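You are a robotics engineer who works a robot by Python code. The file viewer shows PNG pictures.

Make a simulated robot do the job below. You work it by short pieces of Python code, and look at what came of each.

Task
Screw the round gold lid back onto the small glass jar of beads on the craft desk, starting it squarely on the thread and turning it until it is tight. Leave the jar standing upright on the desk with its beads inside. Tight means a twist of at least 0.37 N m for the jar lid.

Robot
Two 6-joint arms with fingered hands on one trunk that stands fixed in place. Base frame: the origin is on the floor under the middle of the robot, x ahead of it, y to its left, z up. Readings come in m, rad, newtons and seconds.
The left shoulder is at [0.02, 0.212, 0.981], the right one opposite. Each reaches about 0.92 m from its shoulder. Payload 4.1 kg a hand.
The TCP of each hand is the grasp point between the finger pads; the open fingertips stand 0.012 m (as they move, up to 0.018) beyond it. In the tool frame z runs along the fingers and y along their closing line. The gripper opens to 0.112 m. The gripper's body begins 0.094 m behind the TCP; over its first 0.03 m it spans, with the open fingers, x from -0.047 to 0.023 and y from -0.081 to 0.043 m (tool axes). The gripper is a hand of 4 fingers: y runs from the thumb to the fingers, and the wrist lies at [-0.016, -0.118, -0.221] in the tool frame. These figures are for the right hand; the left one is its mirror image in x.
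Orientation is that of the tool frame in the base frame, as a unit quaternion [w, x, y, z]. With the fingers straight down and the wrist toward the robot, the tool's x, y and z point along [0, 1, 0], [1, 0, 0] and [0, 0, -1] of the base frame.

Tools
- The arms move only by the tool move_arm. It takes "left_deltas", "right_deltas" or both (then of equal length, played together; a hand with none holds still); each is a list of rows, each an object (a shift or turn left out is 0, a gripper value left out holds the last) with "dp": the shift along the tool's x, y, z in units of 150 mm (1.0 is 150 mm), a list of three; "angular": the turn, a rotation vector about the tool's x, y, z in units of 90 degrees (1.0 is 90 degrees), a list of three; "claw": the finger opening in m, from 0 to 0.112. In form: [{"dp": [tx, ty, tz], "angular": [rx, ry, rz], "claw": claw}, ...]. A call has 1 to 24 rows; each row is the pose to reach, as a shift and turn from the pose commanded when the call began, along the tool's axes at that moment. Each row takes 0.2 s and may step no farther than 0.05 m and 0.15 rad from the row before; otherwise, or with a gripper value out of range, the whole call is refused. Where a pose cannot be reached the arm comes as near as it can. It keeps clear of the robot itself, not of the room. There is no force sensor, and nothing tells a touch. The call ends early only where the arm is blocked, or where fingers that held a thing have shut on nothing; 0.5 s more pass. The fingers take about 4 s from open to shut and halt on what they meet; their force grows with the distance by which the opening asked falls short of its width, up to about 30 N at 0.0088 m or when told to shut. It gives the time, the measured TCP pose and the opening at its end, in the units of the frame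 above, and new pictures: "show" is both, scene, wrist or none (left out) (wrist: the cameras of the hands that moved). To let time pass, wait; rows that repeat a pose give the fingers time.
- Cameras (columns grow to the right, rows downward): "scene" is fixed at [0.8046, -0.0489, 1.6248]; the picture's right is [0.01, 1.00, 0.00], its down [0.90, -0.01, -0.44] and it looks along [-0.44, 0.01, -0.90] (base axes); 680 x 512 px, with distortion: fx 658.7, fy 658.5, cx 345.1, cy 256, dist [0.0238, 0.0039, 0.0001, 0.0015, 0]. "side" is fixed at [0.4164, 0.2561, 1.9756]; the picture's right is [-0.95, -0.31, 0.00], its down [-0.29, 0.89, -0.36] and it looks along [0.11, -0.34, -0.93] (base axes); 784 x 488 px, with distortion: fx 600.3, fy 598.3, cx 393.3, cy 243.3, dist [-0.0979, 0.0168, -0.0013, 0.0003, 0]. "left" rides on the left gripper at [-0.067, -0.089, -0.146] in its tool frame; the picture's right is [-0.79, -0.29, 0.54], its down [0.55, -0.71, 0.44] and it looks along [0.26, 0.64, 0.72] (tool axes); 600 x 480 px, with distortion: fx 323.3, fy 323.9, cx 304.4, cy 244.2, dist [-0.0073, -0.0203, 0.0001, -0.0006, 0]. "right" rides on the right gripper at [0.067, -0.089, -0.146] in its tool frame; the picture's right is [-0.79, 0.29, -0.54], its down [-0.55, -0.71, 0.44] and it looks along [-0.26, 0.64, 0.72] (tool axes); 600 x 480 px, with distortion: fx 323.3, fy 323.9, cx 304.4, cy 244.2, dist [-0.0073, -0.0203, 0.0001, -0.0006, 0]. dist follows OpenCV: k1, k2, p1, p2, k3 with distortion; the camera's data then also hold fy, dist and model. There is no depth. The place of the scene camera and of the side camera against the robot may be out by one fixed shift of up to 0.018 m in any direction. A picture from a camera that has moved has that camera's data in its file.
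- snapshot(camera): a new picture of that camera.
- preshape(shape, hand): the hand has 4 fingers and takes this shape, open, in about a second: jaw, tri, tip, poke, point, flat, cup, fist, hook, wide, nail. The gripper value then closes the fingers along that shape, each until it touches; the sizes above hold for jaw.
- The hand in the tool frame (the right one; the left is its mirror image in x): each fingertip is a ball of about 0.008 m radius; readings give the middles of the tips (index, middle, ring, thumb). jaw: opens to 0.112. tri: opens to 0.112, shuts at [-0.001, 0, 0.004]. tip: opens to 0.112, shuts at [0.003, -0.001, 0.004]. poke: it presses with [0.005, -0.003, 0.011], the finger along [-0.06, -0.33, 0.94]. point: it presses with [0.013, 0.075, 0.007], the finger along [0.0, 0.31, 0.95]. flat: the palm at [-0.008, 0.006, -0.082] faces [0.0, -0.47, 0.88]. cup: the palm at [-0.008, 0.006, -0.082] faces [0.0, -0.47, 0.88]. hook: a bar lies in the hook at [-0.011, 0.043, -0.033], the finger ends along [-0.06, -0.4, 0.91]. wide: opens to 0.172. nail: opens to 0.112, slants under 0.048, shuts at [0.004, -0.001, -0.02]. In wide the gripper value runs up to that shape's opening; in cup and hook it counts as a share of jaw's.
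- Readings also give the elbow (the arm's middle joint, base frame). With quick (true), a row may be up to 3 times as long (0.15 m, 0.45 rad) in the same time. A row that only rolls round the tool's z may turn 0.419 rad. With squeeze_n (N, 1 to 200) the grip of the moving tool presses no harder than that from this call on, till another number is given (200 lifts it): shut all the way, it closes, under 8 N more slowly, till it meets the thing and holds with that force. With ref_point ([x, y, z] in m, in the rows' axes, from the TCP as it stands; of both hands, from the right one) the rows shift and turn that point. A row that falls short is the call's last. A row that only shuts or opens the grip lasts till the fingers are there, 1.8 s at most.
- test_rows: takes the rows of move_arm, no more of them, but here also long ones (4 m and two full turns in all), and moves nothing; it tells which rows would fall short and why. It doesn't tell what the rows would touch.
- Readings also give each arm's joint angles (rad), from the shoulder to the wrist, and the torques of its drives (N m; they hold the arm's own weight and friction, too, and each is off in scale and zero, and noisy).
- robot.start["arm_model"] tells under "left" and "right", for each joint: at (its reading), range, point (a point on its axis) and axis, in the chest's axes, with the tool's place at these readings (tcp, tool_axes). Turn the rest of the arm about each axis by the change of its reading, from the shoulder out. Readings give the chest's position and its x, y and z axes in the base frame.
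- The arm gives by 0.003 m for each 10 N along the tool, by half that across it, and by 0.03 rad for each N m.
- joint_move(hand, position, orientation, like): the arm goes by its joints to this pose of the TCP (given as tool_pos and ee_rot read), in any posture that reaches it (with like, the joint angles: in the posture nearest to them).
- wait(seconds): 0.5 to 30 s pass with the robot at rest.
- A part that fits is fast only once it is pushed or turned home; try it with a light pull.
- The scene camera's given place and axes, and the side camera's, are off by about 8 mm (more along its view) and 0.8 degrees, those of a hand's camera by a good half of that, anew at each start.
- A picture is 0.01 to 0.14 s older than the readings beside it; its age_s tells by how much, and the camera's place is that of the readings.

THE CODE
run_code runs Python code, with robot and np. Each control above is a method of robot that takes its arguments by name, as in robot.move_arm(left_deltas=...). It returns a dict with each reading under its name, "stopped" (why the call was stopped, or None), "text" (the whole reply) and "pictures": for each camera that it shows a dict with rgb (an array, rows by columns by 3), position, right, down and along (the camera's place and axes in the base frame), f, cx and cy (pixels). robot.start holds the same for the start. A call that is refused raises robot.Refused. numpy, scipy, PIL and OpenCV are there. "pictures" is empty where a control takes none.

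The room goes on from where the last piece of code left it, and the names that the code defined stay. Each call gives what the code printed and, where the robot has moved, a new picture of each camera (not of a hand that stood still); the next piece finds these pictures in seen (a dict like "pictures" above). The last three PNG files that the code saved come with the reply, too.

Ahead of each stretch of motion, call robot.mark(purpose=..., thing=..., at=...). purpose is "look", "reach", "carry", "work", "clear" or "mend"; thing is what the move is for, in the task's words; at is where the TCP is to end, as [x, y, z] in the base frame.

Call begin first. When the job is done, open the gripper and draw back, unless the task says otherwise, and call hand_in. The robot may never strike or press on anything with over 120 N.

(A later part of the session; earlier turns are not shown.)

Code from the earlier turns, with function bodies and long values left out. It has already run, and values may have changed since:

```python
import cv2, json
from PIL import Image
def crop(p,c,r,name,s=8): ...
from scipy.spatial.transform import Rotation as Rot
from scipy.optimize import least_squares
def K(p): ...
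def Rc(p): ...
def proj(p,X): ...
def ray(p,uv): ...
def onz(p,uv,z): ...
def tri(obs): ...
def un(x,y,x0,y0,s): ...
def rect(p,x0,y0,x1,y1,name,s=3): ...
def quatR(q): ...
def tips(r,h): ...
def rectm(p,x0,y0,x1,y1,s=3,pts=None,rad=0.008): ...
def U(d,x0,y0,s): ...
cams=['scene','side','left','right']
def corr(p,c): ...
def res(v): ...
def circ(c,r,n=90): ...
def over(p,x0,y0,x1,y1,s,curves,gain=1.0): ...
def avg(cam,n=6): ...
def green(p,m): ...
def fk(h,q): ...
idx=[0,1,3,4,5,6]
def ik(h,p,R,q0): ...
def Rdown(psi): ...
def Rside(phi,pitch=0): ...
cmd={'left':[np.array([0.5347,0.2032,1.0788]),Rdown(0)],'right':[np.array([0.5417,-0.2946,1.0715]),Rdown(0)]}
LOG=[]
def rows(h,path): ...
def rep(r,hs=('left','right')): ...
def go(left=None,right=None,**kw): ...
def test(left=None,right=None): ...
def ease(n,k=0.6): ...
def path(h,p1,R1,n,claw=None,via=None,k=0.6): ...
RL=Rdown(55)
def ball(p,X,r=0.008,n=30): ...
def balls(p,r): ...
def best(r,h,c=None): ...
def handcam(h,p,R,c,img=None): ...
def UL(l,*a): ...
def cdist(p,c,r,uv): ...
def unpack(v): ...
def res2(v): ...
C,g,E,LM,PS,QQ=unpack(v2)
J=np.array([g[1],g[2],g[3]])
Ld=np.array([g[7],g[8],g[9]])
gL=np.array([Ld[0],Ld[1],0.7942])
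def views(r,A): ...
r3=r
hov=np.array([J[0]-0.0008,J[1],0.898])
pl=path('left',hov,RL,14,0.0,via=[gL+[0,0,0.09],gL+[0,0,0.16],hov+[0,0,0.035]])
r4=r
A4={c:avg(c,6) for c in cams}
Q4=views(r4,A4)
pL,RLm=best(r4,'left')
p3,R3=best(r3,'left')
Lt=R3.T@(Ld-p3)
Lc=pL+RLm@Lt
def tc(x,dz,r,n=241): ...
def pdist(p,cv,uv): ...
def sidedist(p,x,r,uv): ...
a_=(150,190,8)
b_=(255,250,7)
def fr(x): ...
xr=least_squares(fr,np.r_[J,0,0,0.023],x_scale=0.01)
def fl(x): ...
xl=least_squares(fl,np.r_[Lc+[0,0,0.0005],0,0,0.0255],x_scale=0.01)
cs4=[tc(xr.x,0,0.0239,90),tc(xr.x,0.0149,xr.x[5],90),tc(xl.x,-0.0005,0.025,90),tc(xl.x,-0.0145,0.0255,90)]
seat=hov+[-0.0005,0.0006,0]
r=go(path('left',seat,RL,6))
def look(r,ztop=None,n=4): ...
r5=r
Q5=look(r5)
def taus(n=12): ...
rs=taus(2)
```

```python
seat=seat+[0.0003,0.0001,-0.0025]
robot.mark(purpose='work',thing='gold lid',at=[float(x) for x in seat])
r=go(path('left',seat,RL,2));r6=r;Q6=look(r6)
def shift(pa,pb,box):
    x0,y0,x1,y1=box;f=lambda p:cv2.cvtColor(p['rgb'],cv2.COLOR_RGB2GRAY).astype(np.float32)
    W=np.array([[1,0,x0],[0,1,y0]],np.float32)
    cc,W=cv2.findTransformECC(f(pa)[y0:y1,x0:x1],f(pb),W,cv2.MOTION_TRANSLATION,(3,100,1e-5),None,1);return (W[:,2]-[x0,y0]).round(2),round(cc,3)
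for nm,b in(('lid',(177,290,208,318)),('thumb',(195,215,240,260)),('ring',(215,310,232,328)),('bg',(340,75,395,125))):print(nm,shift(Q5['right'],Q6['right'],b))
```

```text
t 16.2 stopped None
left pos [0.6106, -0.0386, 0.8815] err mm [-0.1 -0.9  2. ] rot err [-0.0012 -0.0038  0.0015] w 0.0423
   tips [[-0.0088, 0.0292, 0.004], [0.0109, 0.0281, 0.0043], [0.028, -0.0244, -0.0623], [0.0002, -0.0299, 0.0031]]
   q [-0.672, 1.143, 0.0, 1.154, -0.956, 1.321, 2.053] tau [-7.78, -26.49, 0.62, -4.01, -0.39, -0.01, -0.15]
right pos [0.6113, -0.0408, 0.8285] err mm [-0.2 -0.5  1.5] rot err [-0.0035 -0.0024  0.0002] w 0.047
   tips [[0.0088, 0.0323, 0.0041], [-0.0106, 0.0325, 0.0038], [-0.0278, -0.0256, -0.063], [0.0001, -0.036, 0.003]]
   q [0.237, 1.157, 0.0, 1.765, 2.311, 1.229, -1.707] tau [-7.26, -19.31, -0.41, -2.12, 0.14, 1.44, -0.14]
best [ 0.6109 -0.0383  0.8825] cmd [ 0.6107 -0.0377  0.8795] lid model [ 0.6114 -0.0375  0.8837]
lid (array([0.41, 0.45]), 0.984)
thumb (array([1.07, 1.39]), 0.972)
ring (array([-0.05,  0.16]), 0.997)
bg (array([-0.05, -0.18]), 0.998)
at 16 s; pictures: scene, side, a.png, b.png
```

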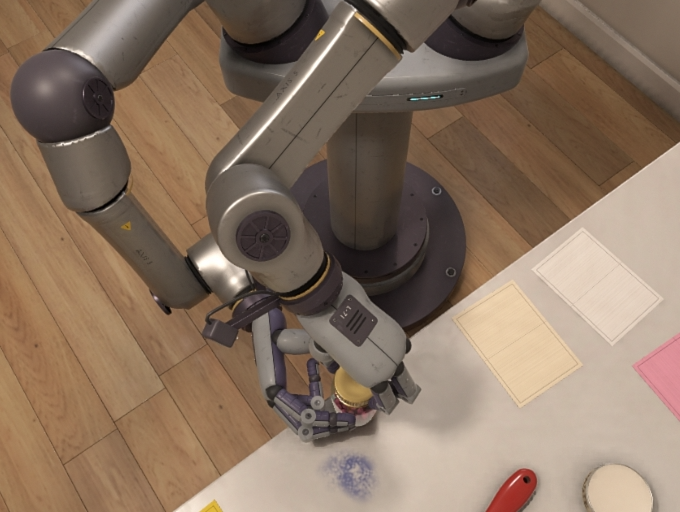

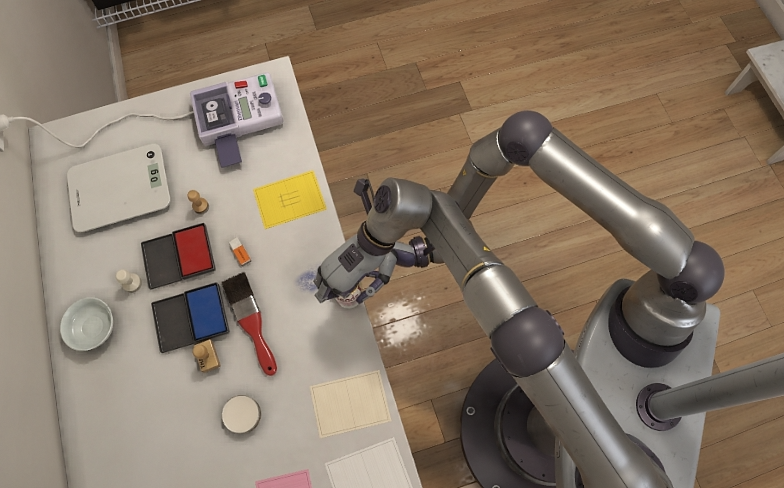

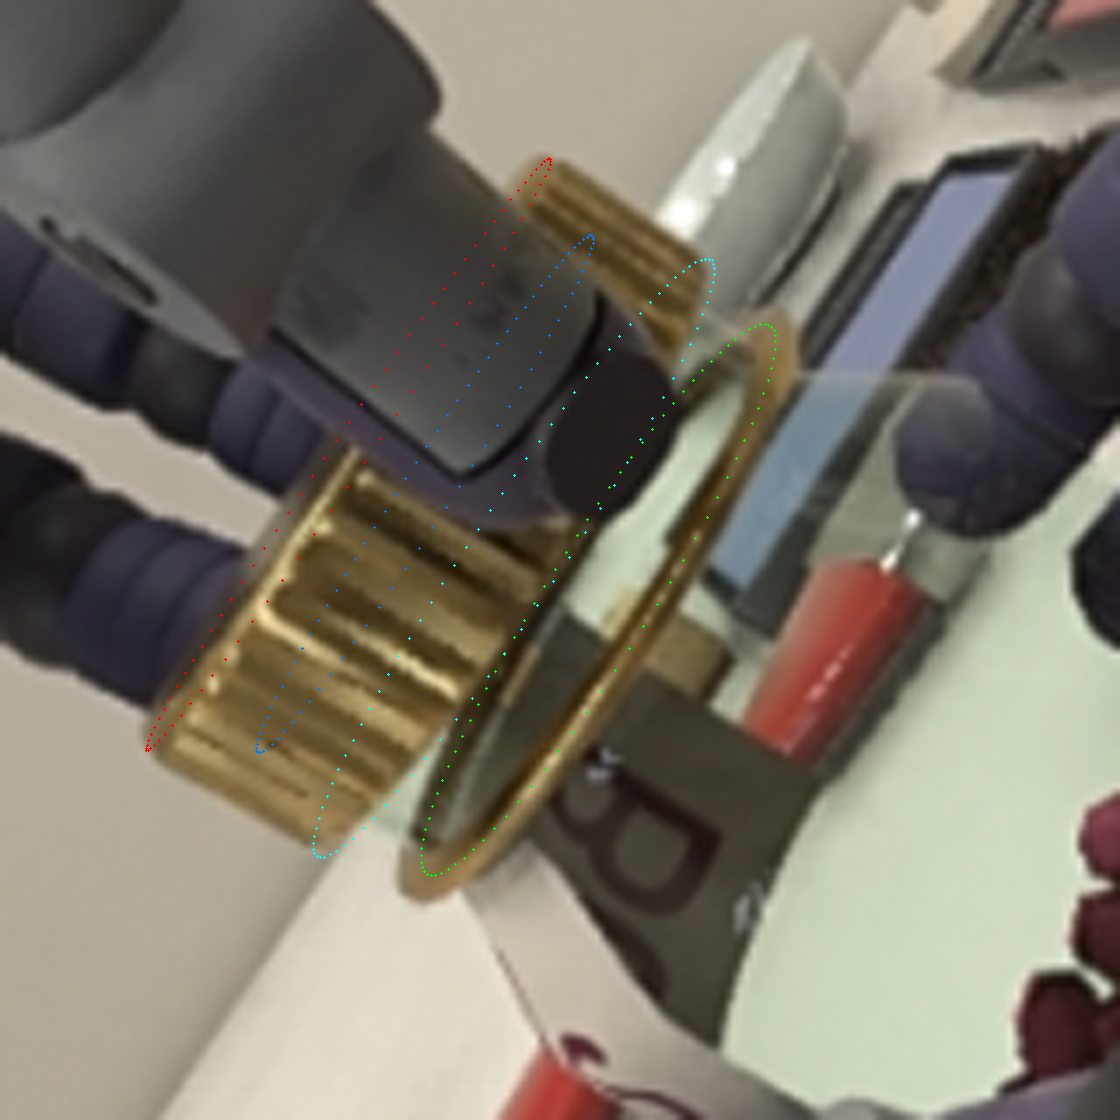

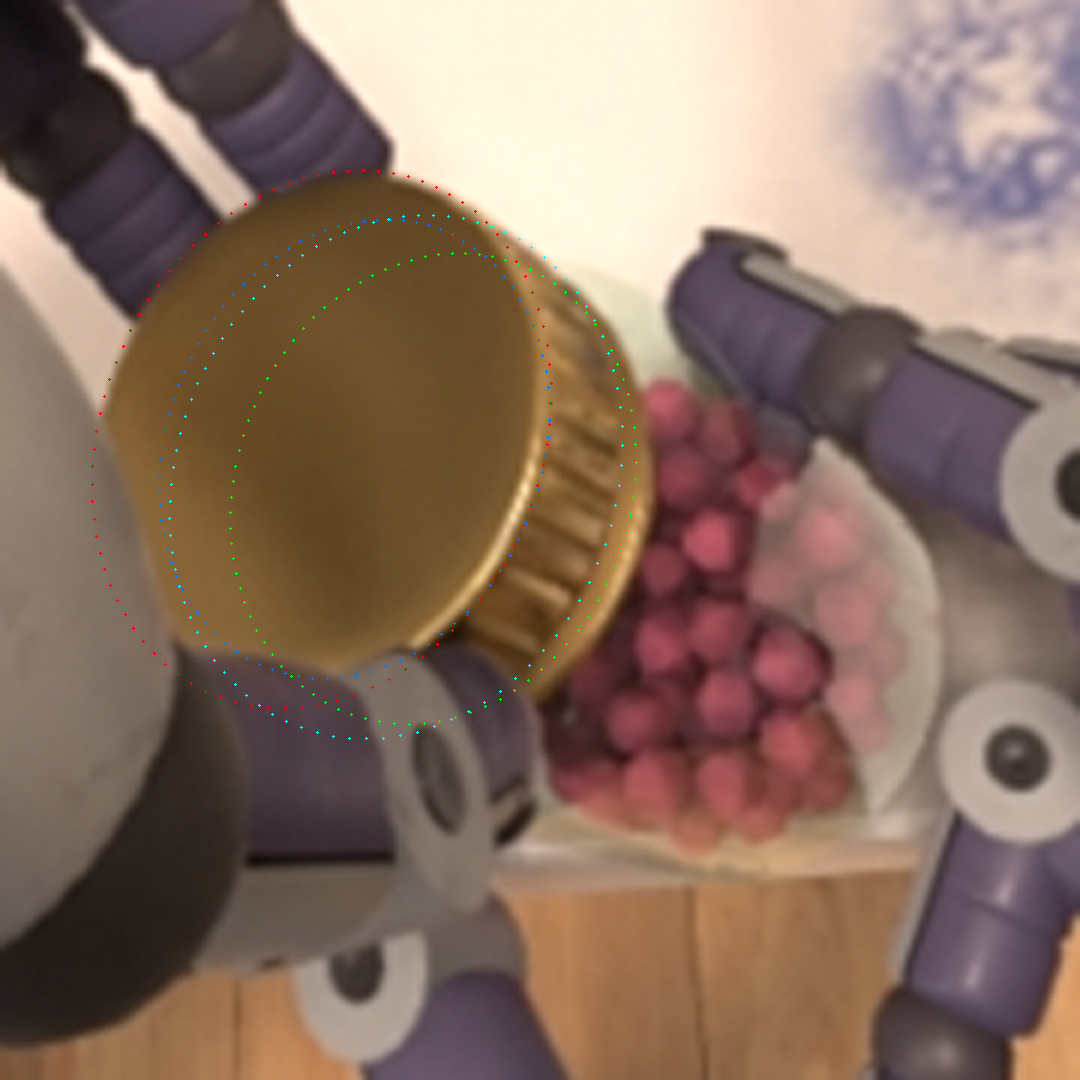

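```python
axis=seat+0.001*RL[:,1]
def pose_at(psi,z,ax=None):
    R=Rdown(psi);p=(axis if ax is None else ax)-0.001*R[:,1];p=p.copy();p[2]=z;return p,R
def turn(psi0,psi1,z0,z1,n,claw=None,k=0.4):
    return [(*pose_at(psi0+(psi1-psi0)*s,z0+(z1-z0)*s),claw) for s in ease(n,k)]
pl=turn(55,-85,seat[2],seat[2]-0.001,20)
test(pl)
robot.mark(purpose='work',thing='gold lid',at=[float(x) for x in pl[-1][0]])
r=go(pl);r7=r;Q7=look(r)
for nm,b in(('label',(238,300,268,330)),('ring',(215,310,232,328)),('bg',(340,75,395,125))):print(nm,shift(Q6['right'],Q7['right'],b))
```

```text
every row is in reach
left fingertips at the last pose, as now bent (base frame): [[0.605, -0.066, 0.875], [0.624, -0.063, 0.875], [0.637, -0.01, 0.941], [0.609, -0.006, 0.876]]
t 20.6 stopped None
left pos [0.6106, -0.0365, 0.8818] err mm [-0.6 -0.6  3.3] rot err [-0.0039 -0.0022 -0.0012] w 0.0419
   tips [[-0.0088, 0.0292, 0.004], [0.0109, 0.0281, 0.0043], [0.0276, -0.0237, -0.0629], [0.0013, -0.0298, 0.0025]]
   q [-0.363, 1.075, 0.0, 0.833, 0.291, 1.091, -1.251] tau [-8.26, -29.82, 0.33, -4.69, -0.41, -0.05, -0.17]
right pos [0.6115, -0.0404, 0.8285] err mm [-0.  -0.1  1.5] rot err [-0.0051 -0.0001  0.0002] w 0.0467
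   tips [[0.0094, 0.0322, 0.0042], [-0.0106, 0.0325, 0.0038], [-0.0278, -0.0256, -0.063], [0.0001, -0.036, 0.003]]
   q [0.236, 1.157, 0.0, 1.766, 2.314, 1.23, -1.709] tau [-6.66, -19.1, -0.15, -2.33, 0.21, 1.44, -0.1]
best [ 0.6111 -0.0368  0.8814] cmd [ 0.6112 -0.0359  0.8785] lid model [ 0.6112 -0.0378  0.8826]
label (array([-0.01,  0.42]), 0.985)
ring (array([-0.11,  0.21]), 0.963)
bg (array([-0.28,  0.28]), 0.998)
at 21 s; pictures: scene, left, side, a.png, b.png
```

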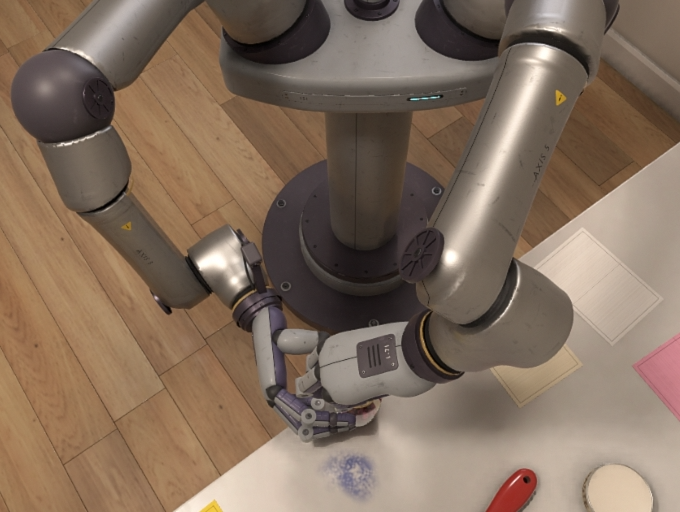

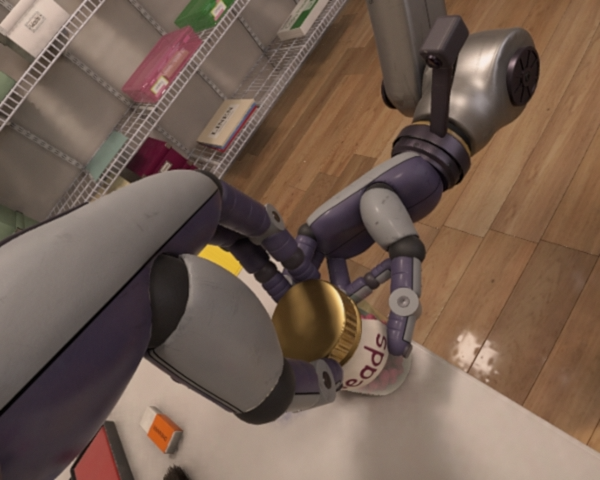

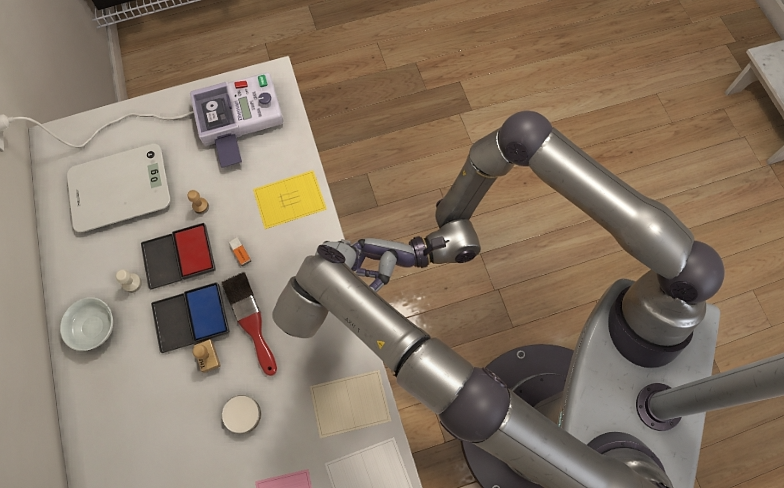

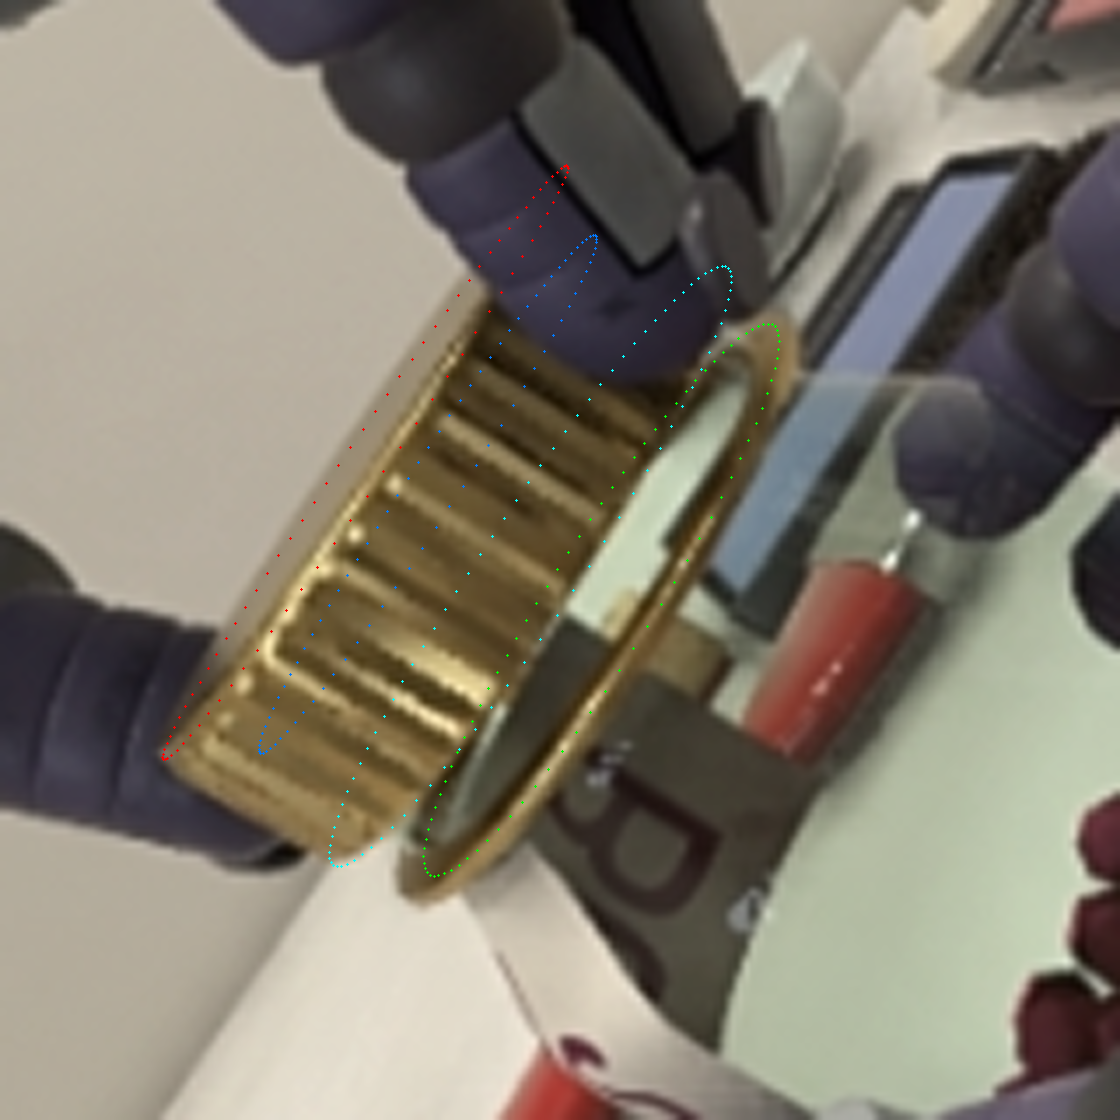

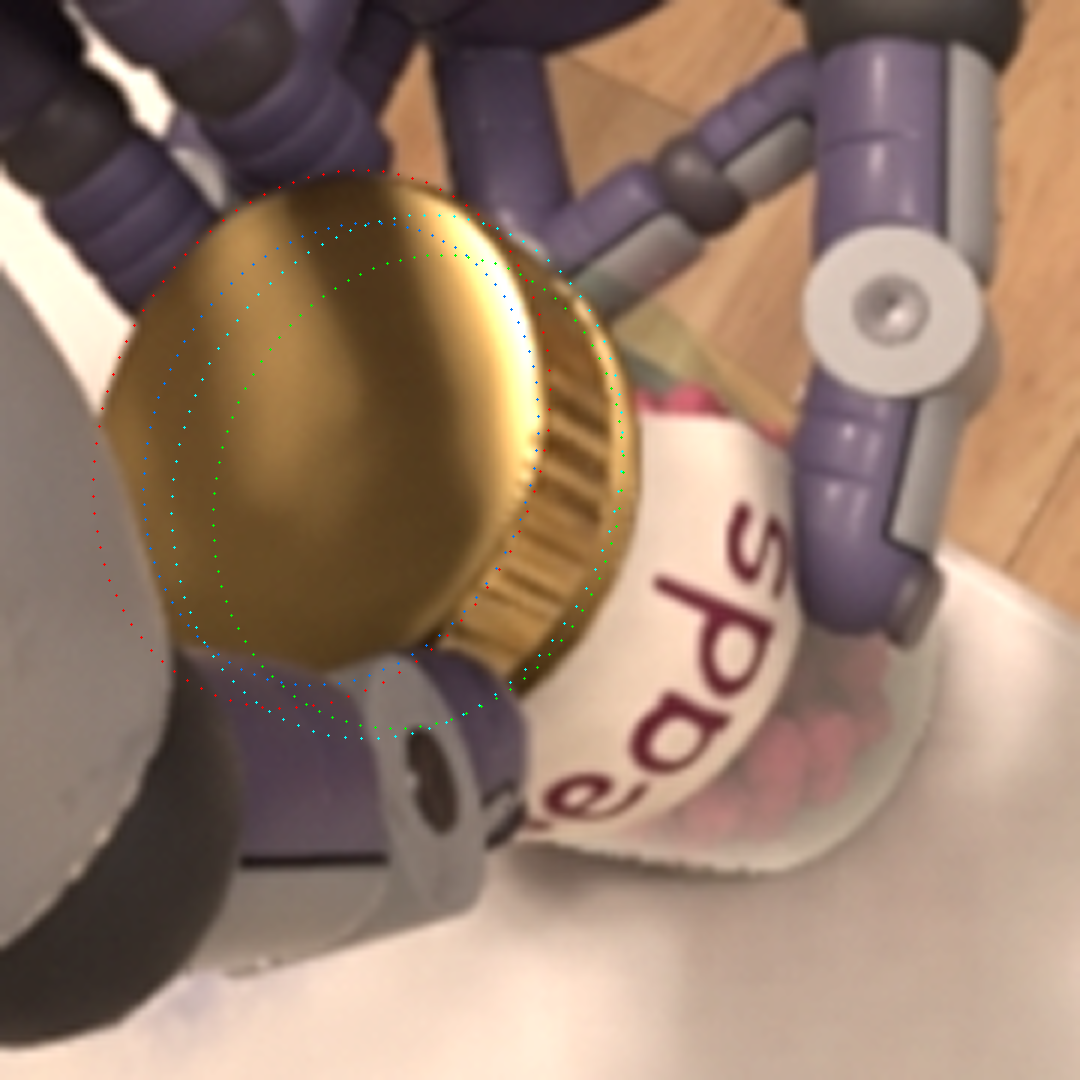

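```python
def regrip(psi0,psi1,z):
    p,R=pose_at(psi0,z);pl=[(p,R,None),(p,R,0.066)]
    for s in ease(8,0.5):pl.append((p,Rdown(psi0+(psi1-7-psi0)*s),None))
    p1,R1=pose_at(psi1,z);return pl+[(p1,R1,None),(p1,R1,0.0)]
def stroke(z,psi0=-85,a=55,b=-85,n=20):
    pl=regrip(psi0,a,z);robot.mark(purpose='reach',thing='gold lid',at=[float(x) for x in pl[-1][0]])
    ra=go(pl)
    if ra['stopped'] or not 0.036<ra['left_gripper_width']<0.05:return ra,None
    pl=turn(a,b,z,z-0.002*(a-b)/140,n);robot.mark(purpose='work',thing='gold lid',at=[float(x) for x in pl[-1][0]])
    return ra,go(pl)
r8a,r8=stroke(0.8805);Q8=look(r8 or r8a)
for nm,b in(('label',(238,300,268,330)),('ring',(215,310,232,328)),('bg',(340,75,395,125)),('lid',(200,255,235,300))):print(nm,shift(Q7['right'],Q8['right'],b))
```

```text
t 26.6 stopped None
left pos [0.6101, -0.0367, 0.8816] err mm [-0.6  1.   1.1] rot err [ 0.0012  0.0038 -0.0048] w 0.0424
   tips [[-0.0088, 0.0292, 0.004], [0.0109, 0.0281, 0.0043], [0.028, -0.0246, -0.0545], [-0.0015, -0.0301, 0.0027]]
   q [-0.67, 1.145, 0.0, 1.154, -0.955, 1.319, 2.044] tau [-9.98, -32.3, 0.3, -5.73, -1.51, 0.17, -0.07]
right pos [0.6115, -0.0406, 0.8285] err mm [-0.  -0.3  1.5] rot err [-0.0023 -0.0016  0.0013] w 0.0467
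   tips [[0.0087, 0.0326, 0.0038], [-0.0106, 0.0325, 0.0038], [-0.0278, -0.0256, -0.063], [0.0001, -0.036, 0.003]]
   q [0.237, 1.157, 0.0, 1.765, 2.311, 1.229, -1.707] tau [-7.03, -19.4, -0.29, -1.82, 0.17, 1.28, -0.18]
t 31.1 stopped None
left pos [0.614, -0.0354, 0.8802] err mm [2.8 0.5 1.7] rot err [ 0.0002 -0.004   0.0128] w 0.0406
   tips [[-0.0088, 0.0304, 0.0044], [0.0107, 0.025, 0.0039], [0.0286, -0.025, -0.0631], [-0.0037, -0.0305, 0.0027]]
   q [-0.363, 1.073, 0.0, 0.841, 0.286, 1.077, -1.237] tau [-11.61, -30.78, 0.48, -3.64, 0.35, 1.64, -0.25]
right pos [0.6116, -0.0386, 0.8281] err mm [0.1 1.7 1.1] rot err [-0.0053 -0.0072 -0.0089] w 0.0456
   tips [[0.0091, 0.031, 0.0038], [-0.0109, 0.0316, 0.0032], [-0.0278, -0.0256, -0.063], [0.0003, -0.0375, 0.0045]]
   q [0.236, 1.159, 0.0, 1.777, 2.328, 1.246, -1.726] tau [-5.74, -18.45, -0.34, -2.72, 1.32, 0.55, -0.13]
best [ 0.6131 -0.0361  0.8802] cmd [ 0.6112 -0.0359  0.8785] lid model [ 0.6132 -0.0371  0.8814]
label (array([-1.92,  5.81]), 0.879)
ring (array([-1.09,  4.92]), 0.943)
bg (array([-0.35,  3.5 ]), 0.995)
lid (array([3.47, 2.02]), 0.692)
at 31 s; pictures: scene, side, a.png, b.png
```

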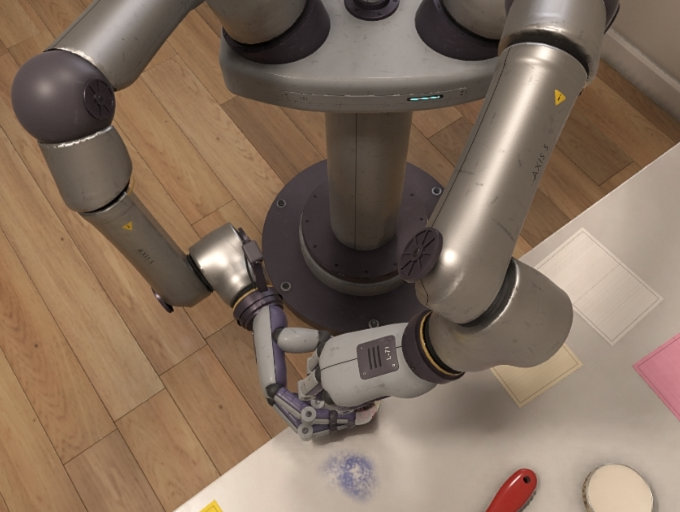

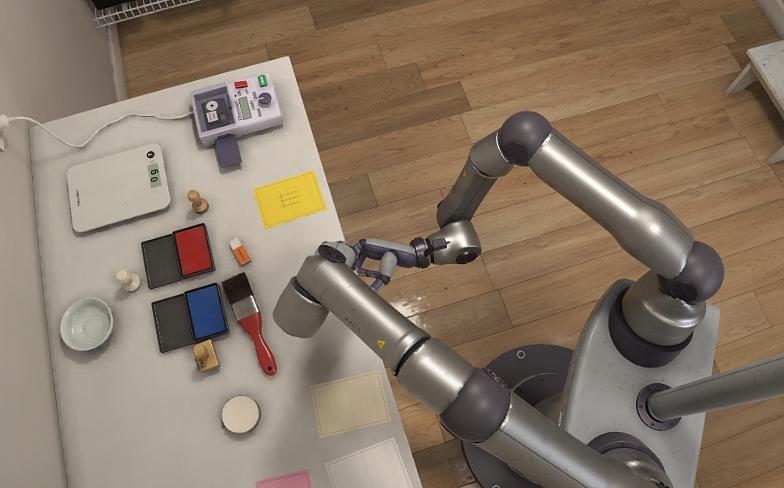

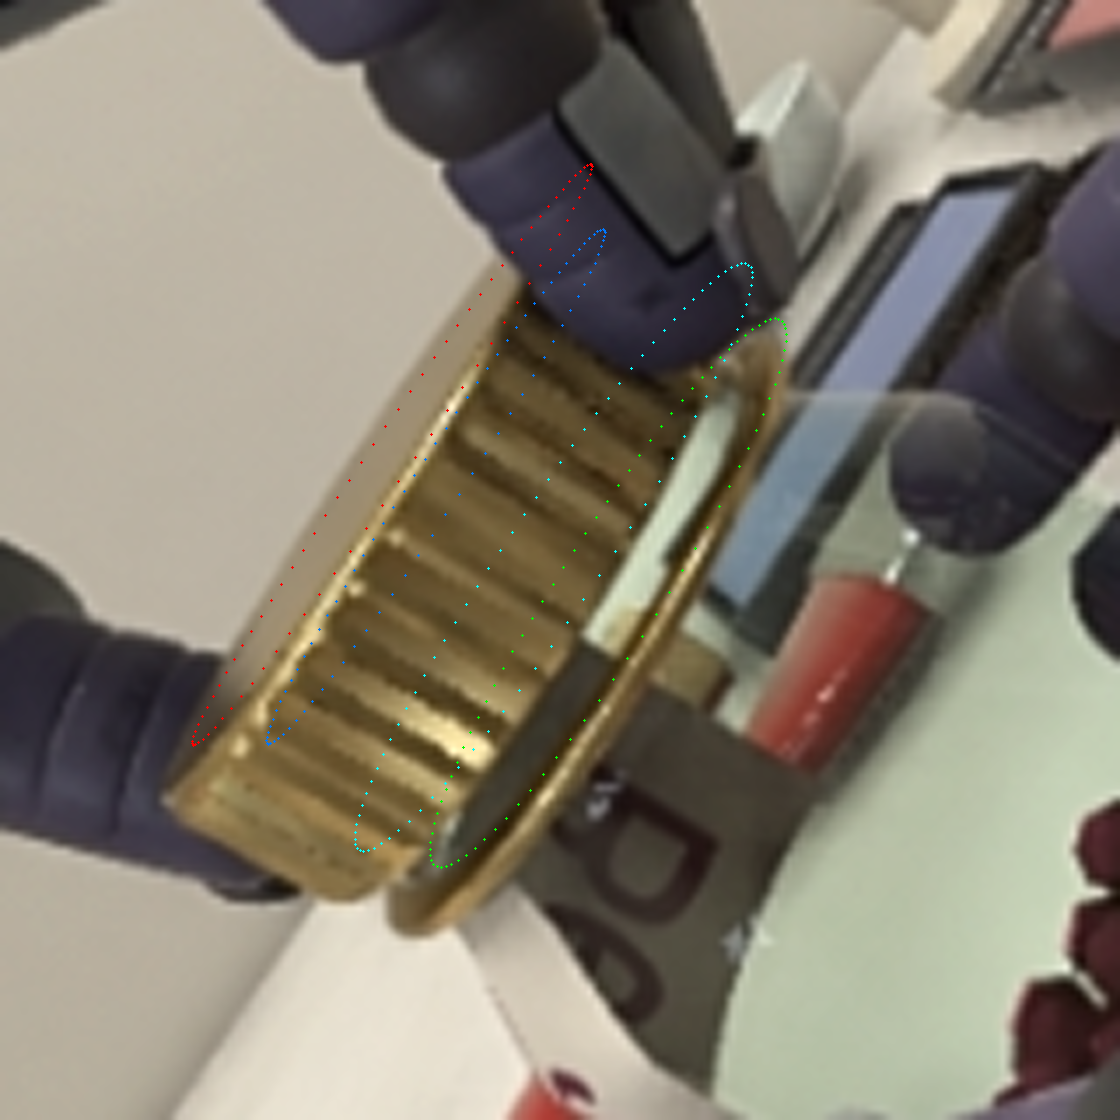

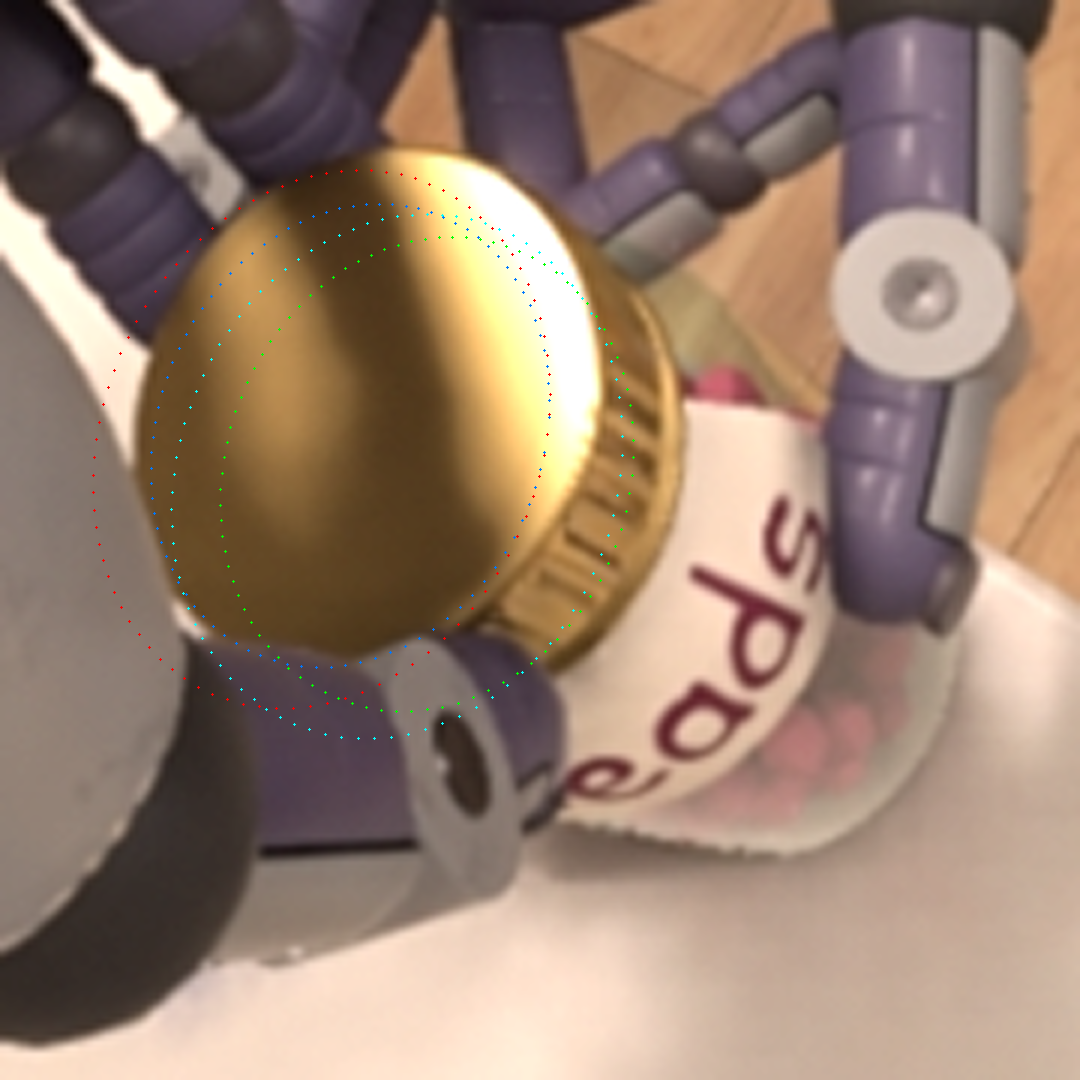

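```python
def Jac(h,q,pt):
    _,_,pts,axs=fk(h,q);return np.array([np.r_[np.cross(axs[i],pt-pts[i]),axs[i]] for i in idx]).T
sig=np.array([0.15,0.2,0.12,0.07,0.06,0.03])*1.41
def wrench(h,ra,rb,pt):
    Jm=Jac(h,rb[h+'_joint angles'],pt);d=(np.array(rb[h+'_joint torques'])-np.mean([x[h+'_joint torques'] for x in ra],0))[idx]
    Ai=np.linalg.inv(Jm.T);return Ai@d,np.sqrt((Ai**2)@sig**2)
pt=np.array([0.6085,-0.0365,0.875])
print('left applies',*wrench('left',[r7],r8,pt),sep='\n')
print('right applies',*wrench('right',[r4,r5,r6,r7,r8a],r8,pt),sep='\n')
for h,ra in(('left',r7),('right',r8a)):
    pa,Ra=best(ra,h);pb,Rb=best(r8,h);print(h,(pb-pa)*1000,Rot.from_matrix(Rb@Ra.T).as_rotvec(),np.array(r8[h+'_joint angles'])-ra[h+'_joint angles'])
a_=(160,195,7);b_=(255,250,6)
def fr(x):
    return np.r_[pdist(Q8['right'],tc(x,0,0.0239),UL([(772,370),(745,470),(690,580),(620,695),(540,810),(460,900),(410,922)],*a_)),
      pdist(Q8['left'],tc(x,0,0.0257),UL([(660,310),(684,400),(675,500),(630,600),(570,665)],*b_)),
      pdist(Q8['left'],tc(x,x[5]-0.0005,0.025),UL([(420,149),(300,168),(200,250),(140,400),(150,530),(510,175)],*b_)),
      pdist(Q8['right'],tc(x,x[5]-0.0145,0.0255),UL([(680,460),(630,550),(585,635),(510,735),(450,815),(370,890)],*a_)),
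      pdist(Q8['right'],tc(x,x[5],0.0245),UL([(480,277),(400,380),(320,495),(240,620)],*a_)),
      sidedist(Q8['right'],x,0.026,UL([(200,833),(300,890)],*a_))]
x8=least_squares(fr,np.r_[J,0,0,0.019],x_scale=0.01);print(x8.x,x8.fun.round(1))
```

```text
left applies
[-7.3627 -1.2518  3.9725  0.3387 -0.2774 -0.3311]
[1.9193 0.5971 0.4227 0.1744 0.4609 0.2599]
right applies
[ 4.0019 -0.1654 -3.1619  0.0089 -0.0002 -0.2031]
[0.7256 0.5463 0.7891 0.1576 0.1877 0.2266]
left [ 1.9938  0.6964 -1.1981] [0.0026 0.0001 0.0158] [ 0.    -0.002  0.     0.008 -0.005 -0.014  0.014]
right [-0.3624  0.5656  0.359 ] [-0.0007 -0.0068 -0.0122] [-0.001  0.002  0.     0.012  0.017  0.017 -0.019]
[ 0.6078 -0.0375  0.8625  0.0054 -0.0341  0.0192] [-0.1  0.  -0.1 -0.1  0.3  1.2  2.  -0.2 -0.9 -1.2 -1.1 -0.7 -0.8  0.6  1.1  0.2 -0.2 -0.3 -0.  -0.2  0.6 -0.2  0.1 -0.1 -0.7 -0.3  0.   0.3  0.5  0.8]
at 31 s; pictures: none, as the robot has not moved
```

```python
def comb(h,ras,rb,cb=None,ca=None,useyaw=False):
    pb,Rb=best(rb,h);Jm=Jac(h,rb[h+'_joint angles'],pb);d=(np.array(rb[h+'_joint torques'])-np.mean([x[h+'_joint torques'] for x in ras],0))[idx]
    pa=np.mean([best(x,h)[0] for x in ras],0);Ra=Rot.from_matrix([best(x,h)[1] for x in ras]).mean().as_matrix()
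    dp=pb-pa;dr=Rot.from_matrix(Rb@Ra.T).as_rotvec();Cm=np.zeros((6,6));Cm[:3,:3]=Rb@np.diag([1.5e-4,1.5e-4,3e-4])@Rb.T;Cm[3:,3:]=0.03*np.eye(3)
    s1=np.hypot(sig,0.07*d);s2=np.array([6e-4]*3+[0.002,0.002,0.002 if useyaw else 1])
    Am=np.vstack([Jm.T/s1[:,None],-Cm/s2[:,None]]);b=np.r_[d/s1,np.r_[dp,dr]/s2];w=np.linalg.lstsq(Am,b,rcond=None)[0]
    print(h,'w',w.round(2),'sd',np.sqrt(np.diag(np.linalg.inv(Am.T@Am))).round(2),'res',(Am@w-b).round(1),'dr',dr)
for u in(False,True):
    comb('left',[r7],r8,useyaw=u);comb('right',[r4,r5,r6,r7,r8a],r8,useyaw=u)
def camrot(pa,pb,mask,depth):
    f=lambda p:cv2.cvtColor(p['rgb'],cv2.COLOR_RGB2GRAY);m=np.zeros((480,600),np.uint8)
    for x0,y0,x1,y1 in mask:m[y0:y1,x0:x1]=255
    a=cv2.goodFeaturesToTrack(f(pa),150,0.03,6,mask=m);b,st,er=cv2.calcOpticalFlowPyrLK(f(pa),f(pb),a,None,winSize=(15,15));k=st[:,0]==1;a=a[k,0];b=b[k,0]
    X=depth(pa,a)
    def ff(x):
        q=dict(pa);R=Rc(pa)@Rot.from_rotvec(x[:3]).as_matrix().T;q['right'],q['down'],q['along']=R;q['position']=pa['position']+x[3:];return np.r_[((proj(q,X)-b)/0.15).ravel(),x[3:]/0.01]
    o=least_squares(ff,np.zeros(6),loss='cauchy',x_scale=0.01);return o.x,len(a),np.median(abs(o.fun))
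def dL(p,a):
    d=ray(p,a);return p['position']+d*np.clip(-p['position'][2]/np.minimum(d[:,2],-0.01),0,2.0)[:,None]
def dR(p,a):
    d=ray(p,a);return p['position']+d*np.clip((0.785-p['position'][2])/np.minimum(d[:,2],-0.01),0,0.76)[:,None]
mR=[(280,10,570,135),(270,135,345,175)];mL=[(10,10,340,165),(450,220,590,400)]
print(camrot(Q7['left'],Q8['left'],mL,dL));print(camrot(Q7['right'],Q8['right'],mR,dR));print(camrot(Q4['right'],Q8['right'],mR,dR))
```

```text
left w [-6.77 -0.6   3.81 -0.04 -0.02 -0.48] sd [0.51 0.43 0.42 0.06 0.07 0.07] res [ 1.4 -0.  -0.2  1.5  0.3 -0.3 -1.6 -1.   0.1 -0.7  0.3 -0. ] dr [0.0026 0.0001 0.0158]
right w [ 3.85 -0.36 -3.04 -0.01  0.21 -0.2 ] sd [0.72 0.58 0.38 0.05 0.05 0.26] res [ 0.3 -0.2  0.2 -0.1 -0.   0.2 -0.5 -1.   0.1  0.2  0.2  0. ] dr [-0.0001 -0.0066 -0.0118]
left w [-6.74 -0.6   3.84 -0.04 -0.01 -0.5 ] sd [0.51 0.43 0.42 0.06 0.06 0.05] res [ 1.3 -0.  -0.2  1.5  0.4 -0.6 -1.6 -1.   0.1 -0.7  0.1 -0.3] dr [0.0026 0.0001 0.0158]
right w [ 4.85 -1.14 -3.21 -0.01  0.2   0.36] sd [0.56 0.47 0.38 0.05 0.05 0.06] res [ 0.5 -0.5 -1.  -1.6 -0.8  0.6 -0.7 -0.8  0.2  0.2  0.3  0.6] dr [-0.0001 -0.0066 -0.0118]
(array([ 0.0053, -0.0029,  0.0148,  0.    , -0.0012, -0.001 ]), 150, np.float64(0.29047481018665167))
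(array([ 0.0007, -0.007 , -0.0092, -0.002 ,  0.0009, -0.0006]), 38, np.float64(0.7586305353686384))
(array([ 0.0009, -0.0065, -0.0127, -0.0018,  0.0028, -0.0006]), 40, np.float64(0.9311057412458013))
at 31 s; pictures: none, as the robot has not moved
```

```python
z=cmd['left'][0][2]
pl=[(*pose_at(-85,z),0.0)]+turn(-85,-93,z,z+0.0005,4,0.0)
test(pl)
robot.mark(purpose='work',thing='gold lid',at=[float(x) for x in pl[-1][0]])
r9=go(pl,squeeze_n=27);Q9=look(r9)
def defl(r,h,c):
    p,R=best(r,h);return ((p-c[0])*1000).round(1),Rot.from_matrix(R@c[1].T).as_rotvec()
for rr,cc in LOG[-6:]:print(defl(rr,'left',cc['left']),defl(rr,'right',cc['right']))
print(camrot(Q4['right'],Q9['right'],mR,dR));print(camrot(Q8['right'],Q9['right'],mR,dR))
```

```text
every row is in reach
left fingertips at the last pose, as now bent (base frame): [[0.601, -0.065, 0.874], [0.621, -0.062, 0.875], [0.641, -0.013, 0.942], [0.61, -0.006, 0.876]]
t 32.4 stopped None
left pos [0.6137, -0.0379, 0.8787] err mm [ 2.4 -2.  -0.3] rot err [-0.0023 -0.0099  0.0184] w 0.0385
   tips [[-0.0088, 0.0304, 0.0044], [0.0107, 0.025, 0.0039], [0.0286, -0.025, -0.0631], [-0.0017, -0.0288, 0.0024]]
   q [-0.356, 1.152, 0.0, 0.661, 0.3, 1.25, -1.335] tau [-12.76, -30.92, 0.61, -3.84, 0.54, 1.78, -0.37]
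right pos [0.612, -0.039, 0.8279] err mm [0.5 1.3 0.9] rot err [-0.0042 -0.0064 -0.014 ] w 0.0457
   tips [[0.0091, 0.031, 0.0038], [-0.0109, 0.0316, 0.0032], [-0.0278, -0.0256, -0.063], [0.0003, -0.0375, 0.0045]]
   q [0.236, 1.161, 0.0, 1.78, 2.335, 1.25, -1.731] tau [-5.86, -18.0, -0.34, -2.44, 1.07, 0.37, -0.16]
best [ 0.614  -0.0374  0.8796] cmd [ 0.6113 -0.0359  0.879 ] lid model [ 0.6139 -0.0384  0.8808]
(array([ 0.2, -0.7,  0.6]), array([-0.0032,  0.0009,  0.0033])) (array([-0.1, -0. ,  1.2]), array([-0.0037, -0.0007,  0.0026]))
(array([ 0.2, -0.7,  3. ]), array([-0.0025, -0.0033,  0.0014])) (array([ 0.1, -0.1,  1.3]), array([-0.0039, -0.0015,  0.0023]))
(array([-0.1, -0.9,  2.9]), array([-0.0035, -0.0036, -0.0024])) (array([0.3, 0.2, 1.5]), array([-0.0044, -0.0014,  0.001 ]))
(array([-0.1,  0.3,  0.8]), array([-0.0002,  0.0035, -0.005 ])) (array([ 0.1, -0. ,  1.3]), array([-0.0037, -0.0013,  0.0025]))
(array([ 1.9, -0.2,  1.7]), array([-0.0009, -0.0035,  0.0134])) (array([-0.2,  0.5,  1.7]), array([-0.0043, -0.0081, -0.0097]))
(array([ 2.7, -1.5,  0.6]), array([-0.0028, -0.009 ,  0.0168])) (array([0. , 0.2, 1.2]), array([-0.0038, -0.0074, -0.0151]))
(array([ 0.0015, -0.008 , -0.0166, -0.0021,  0.0024, -0.0016]), 40, np.float64(1.1233649783025612))
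(array([ 0.0008, -0.0007, -0.0036, -0.0007, -0.0005, -0.0004]), 37, np.float64(0.33404102258032253))
at 32 s; pictures: scene, left, side, a.png, b.png
```

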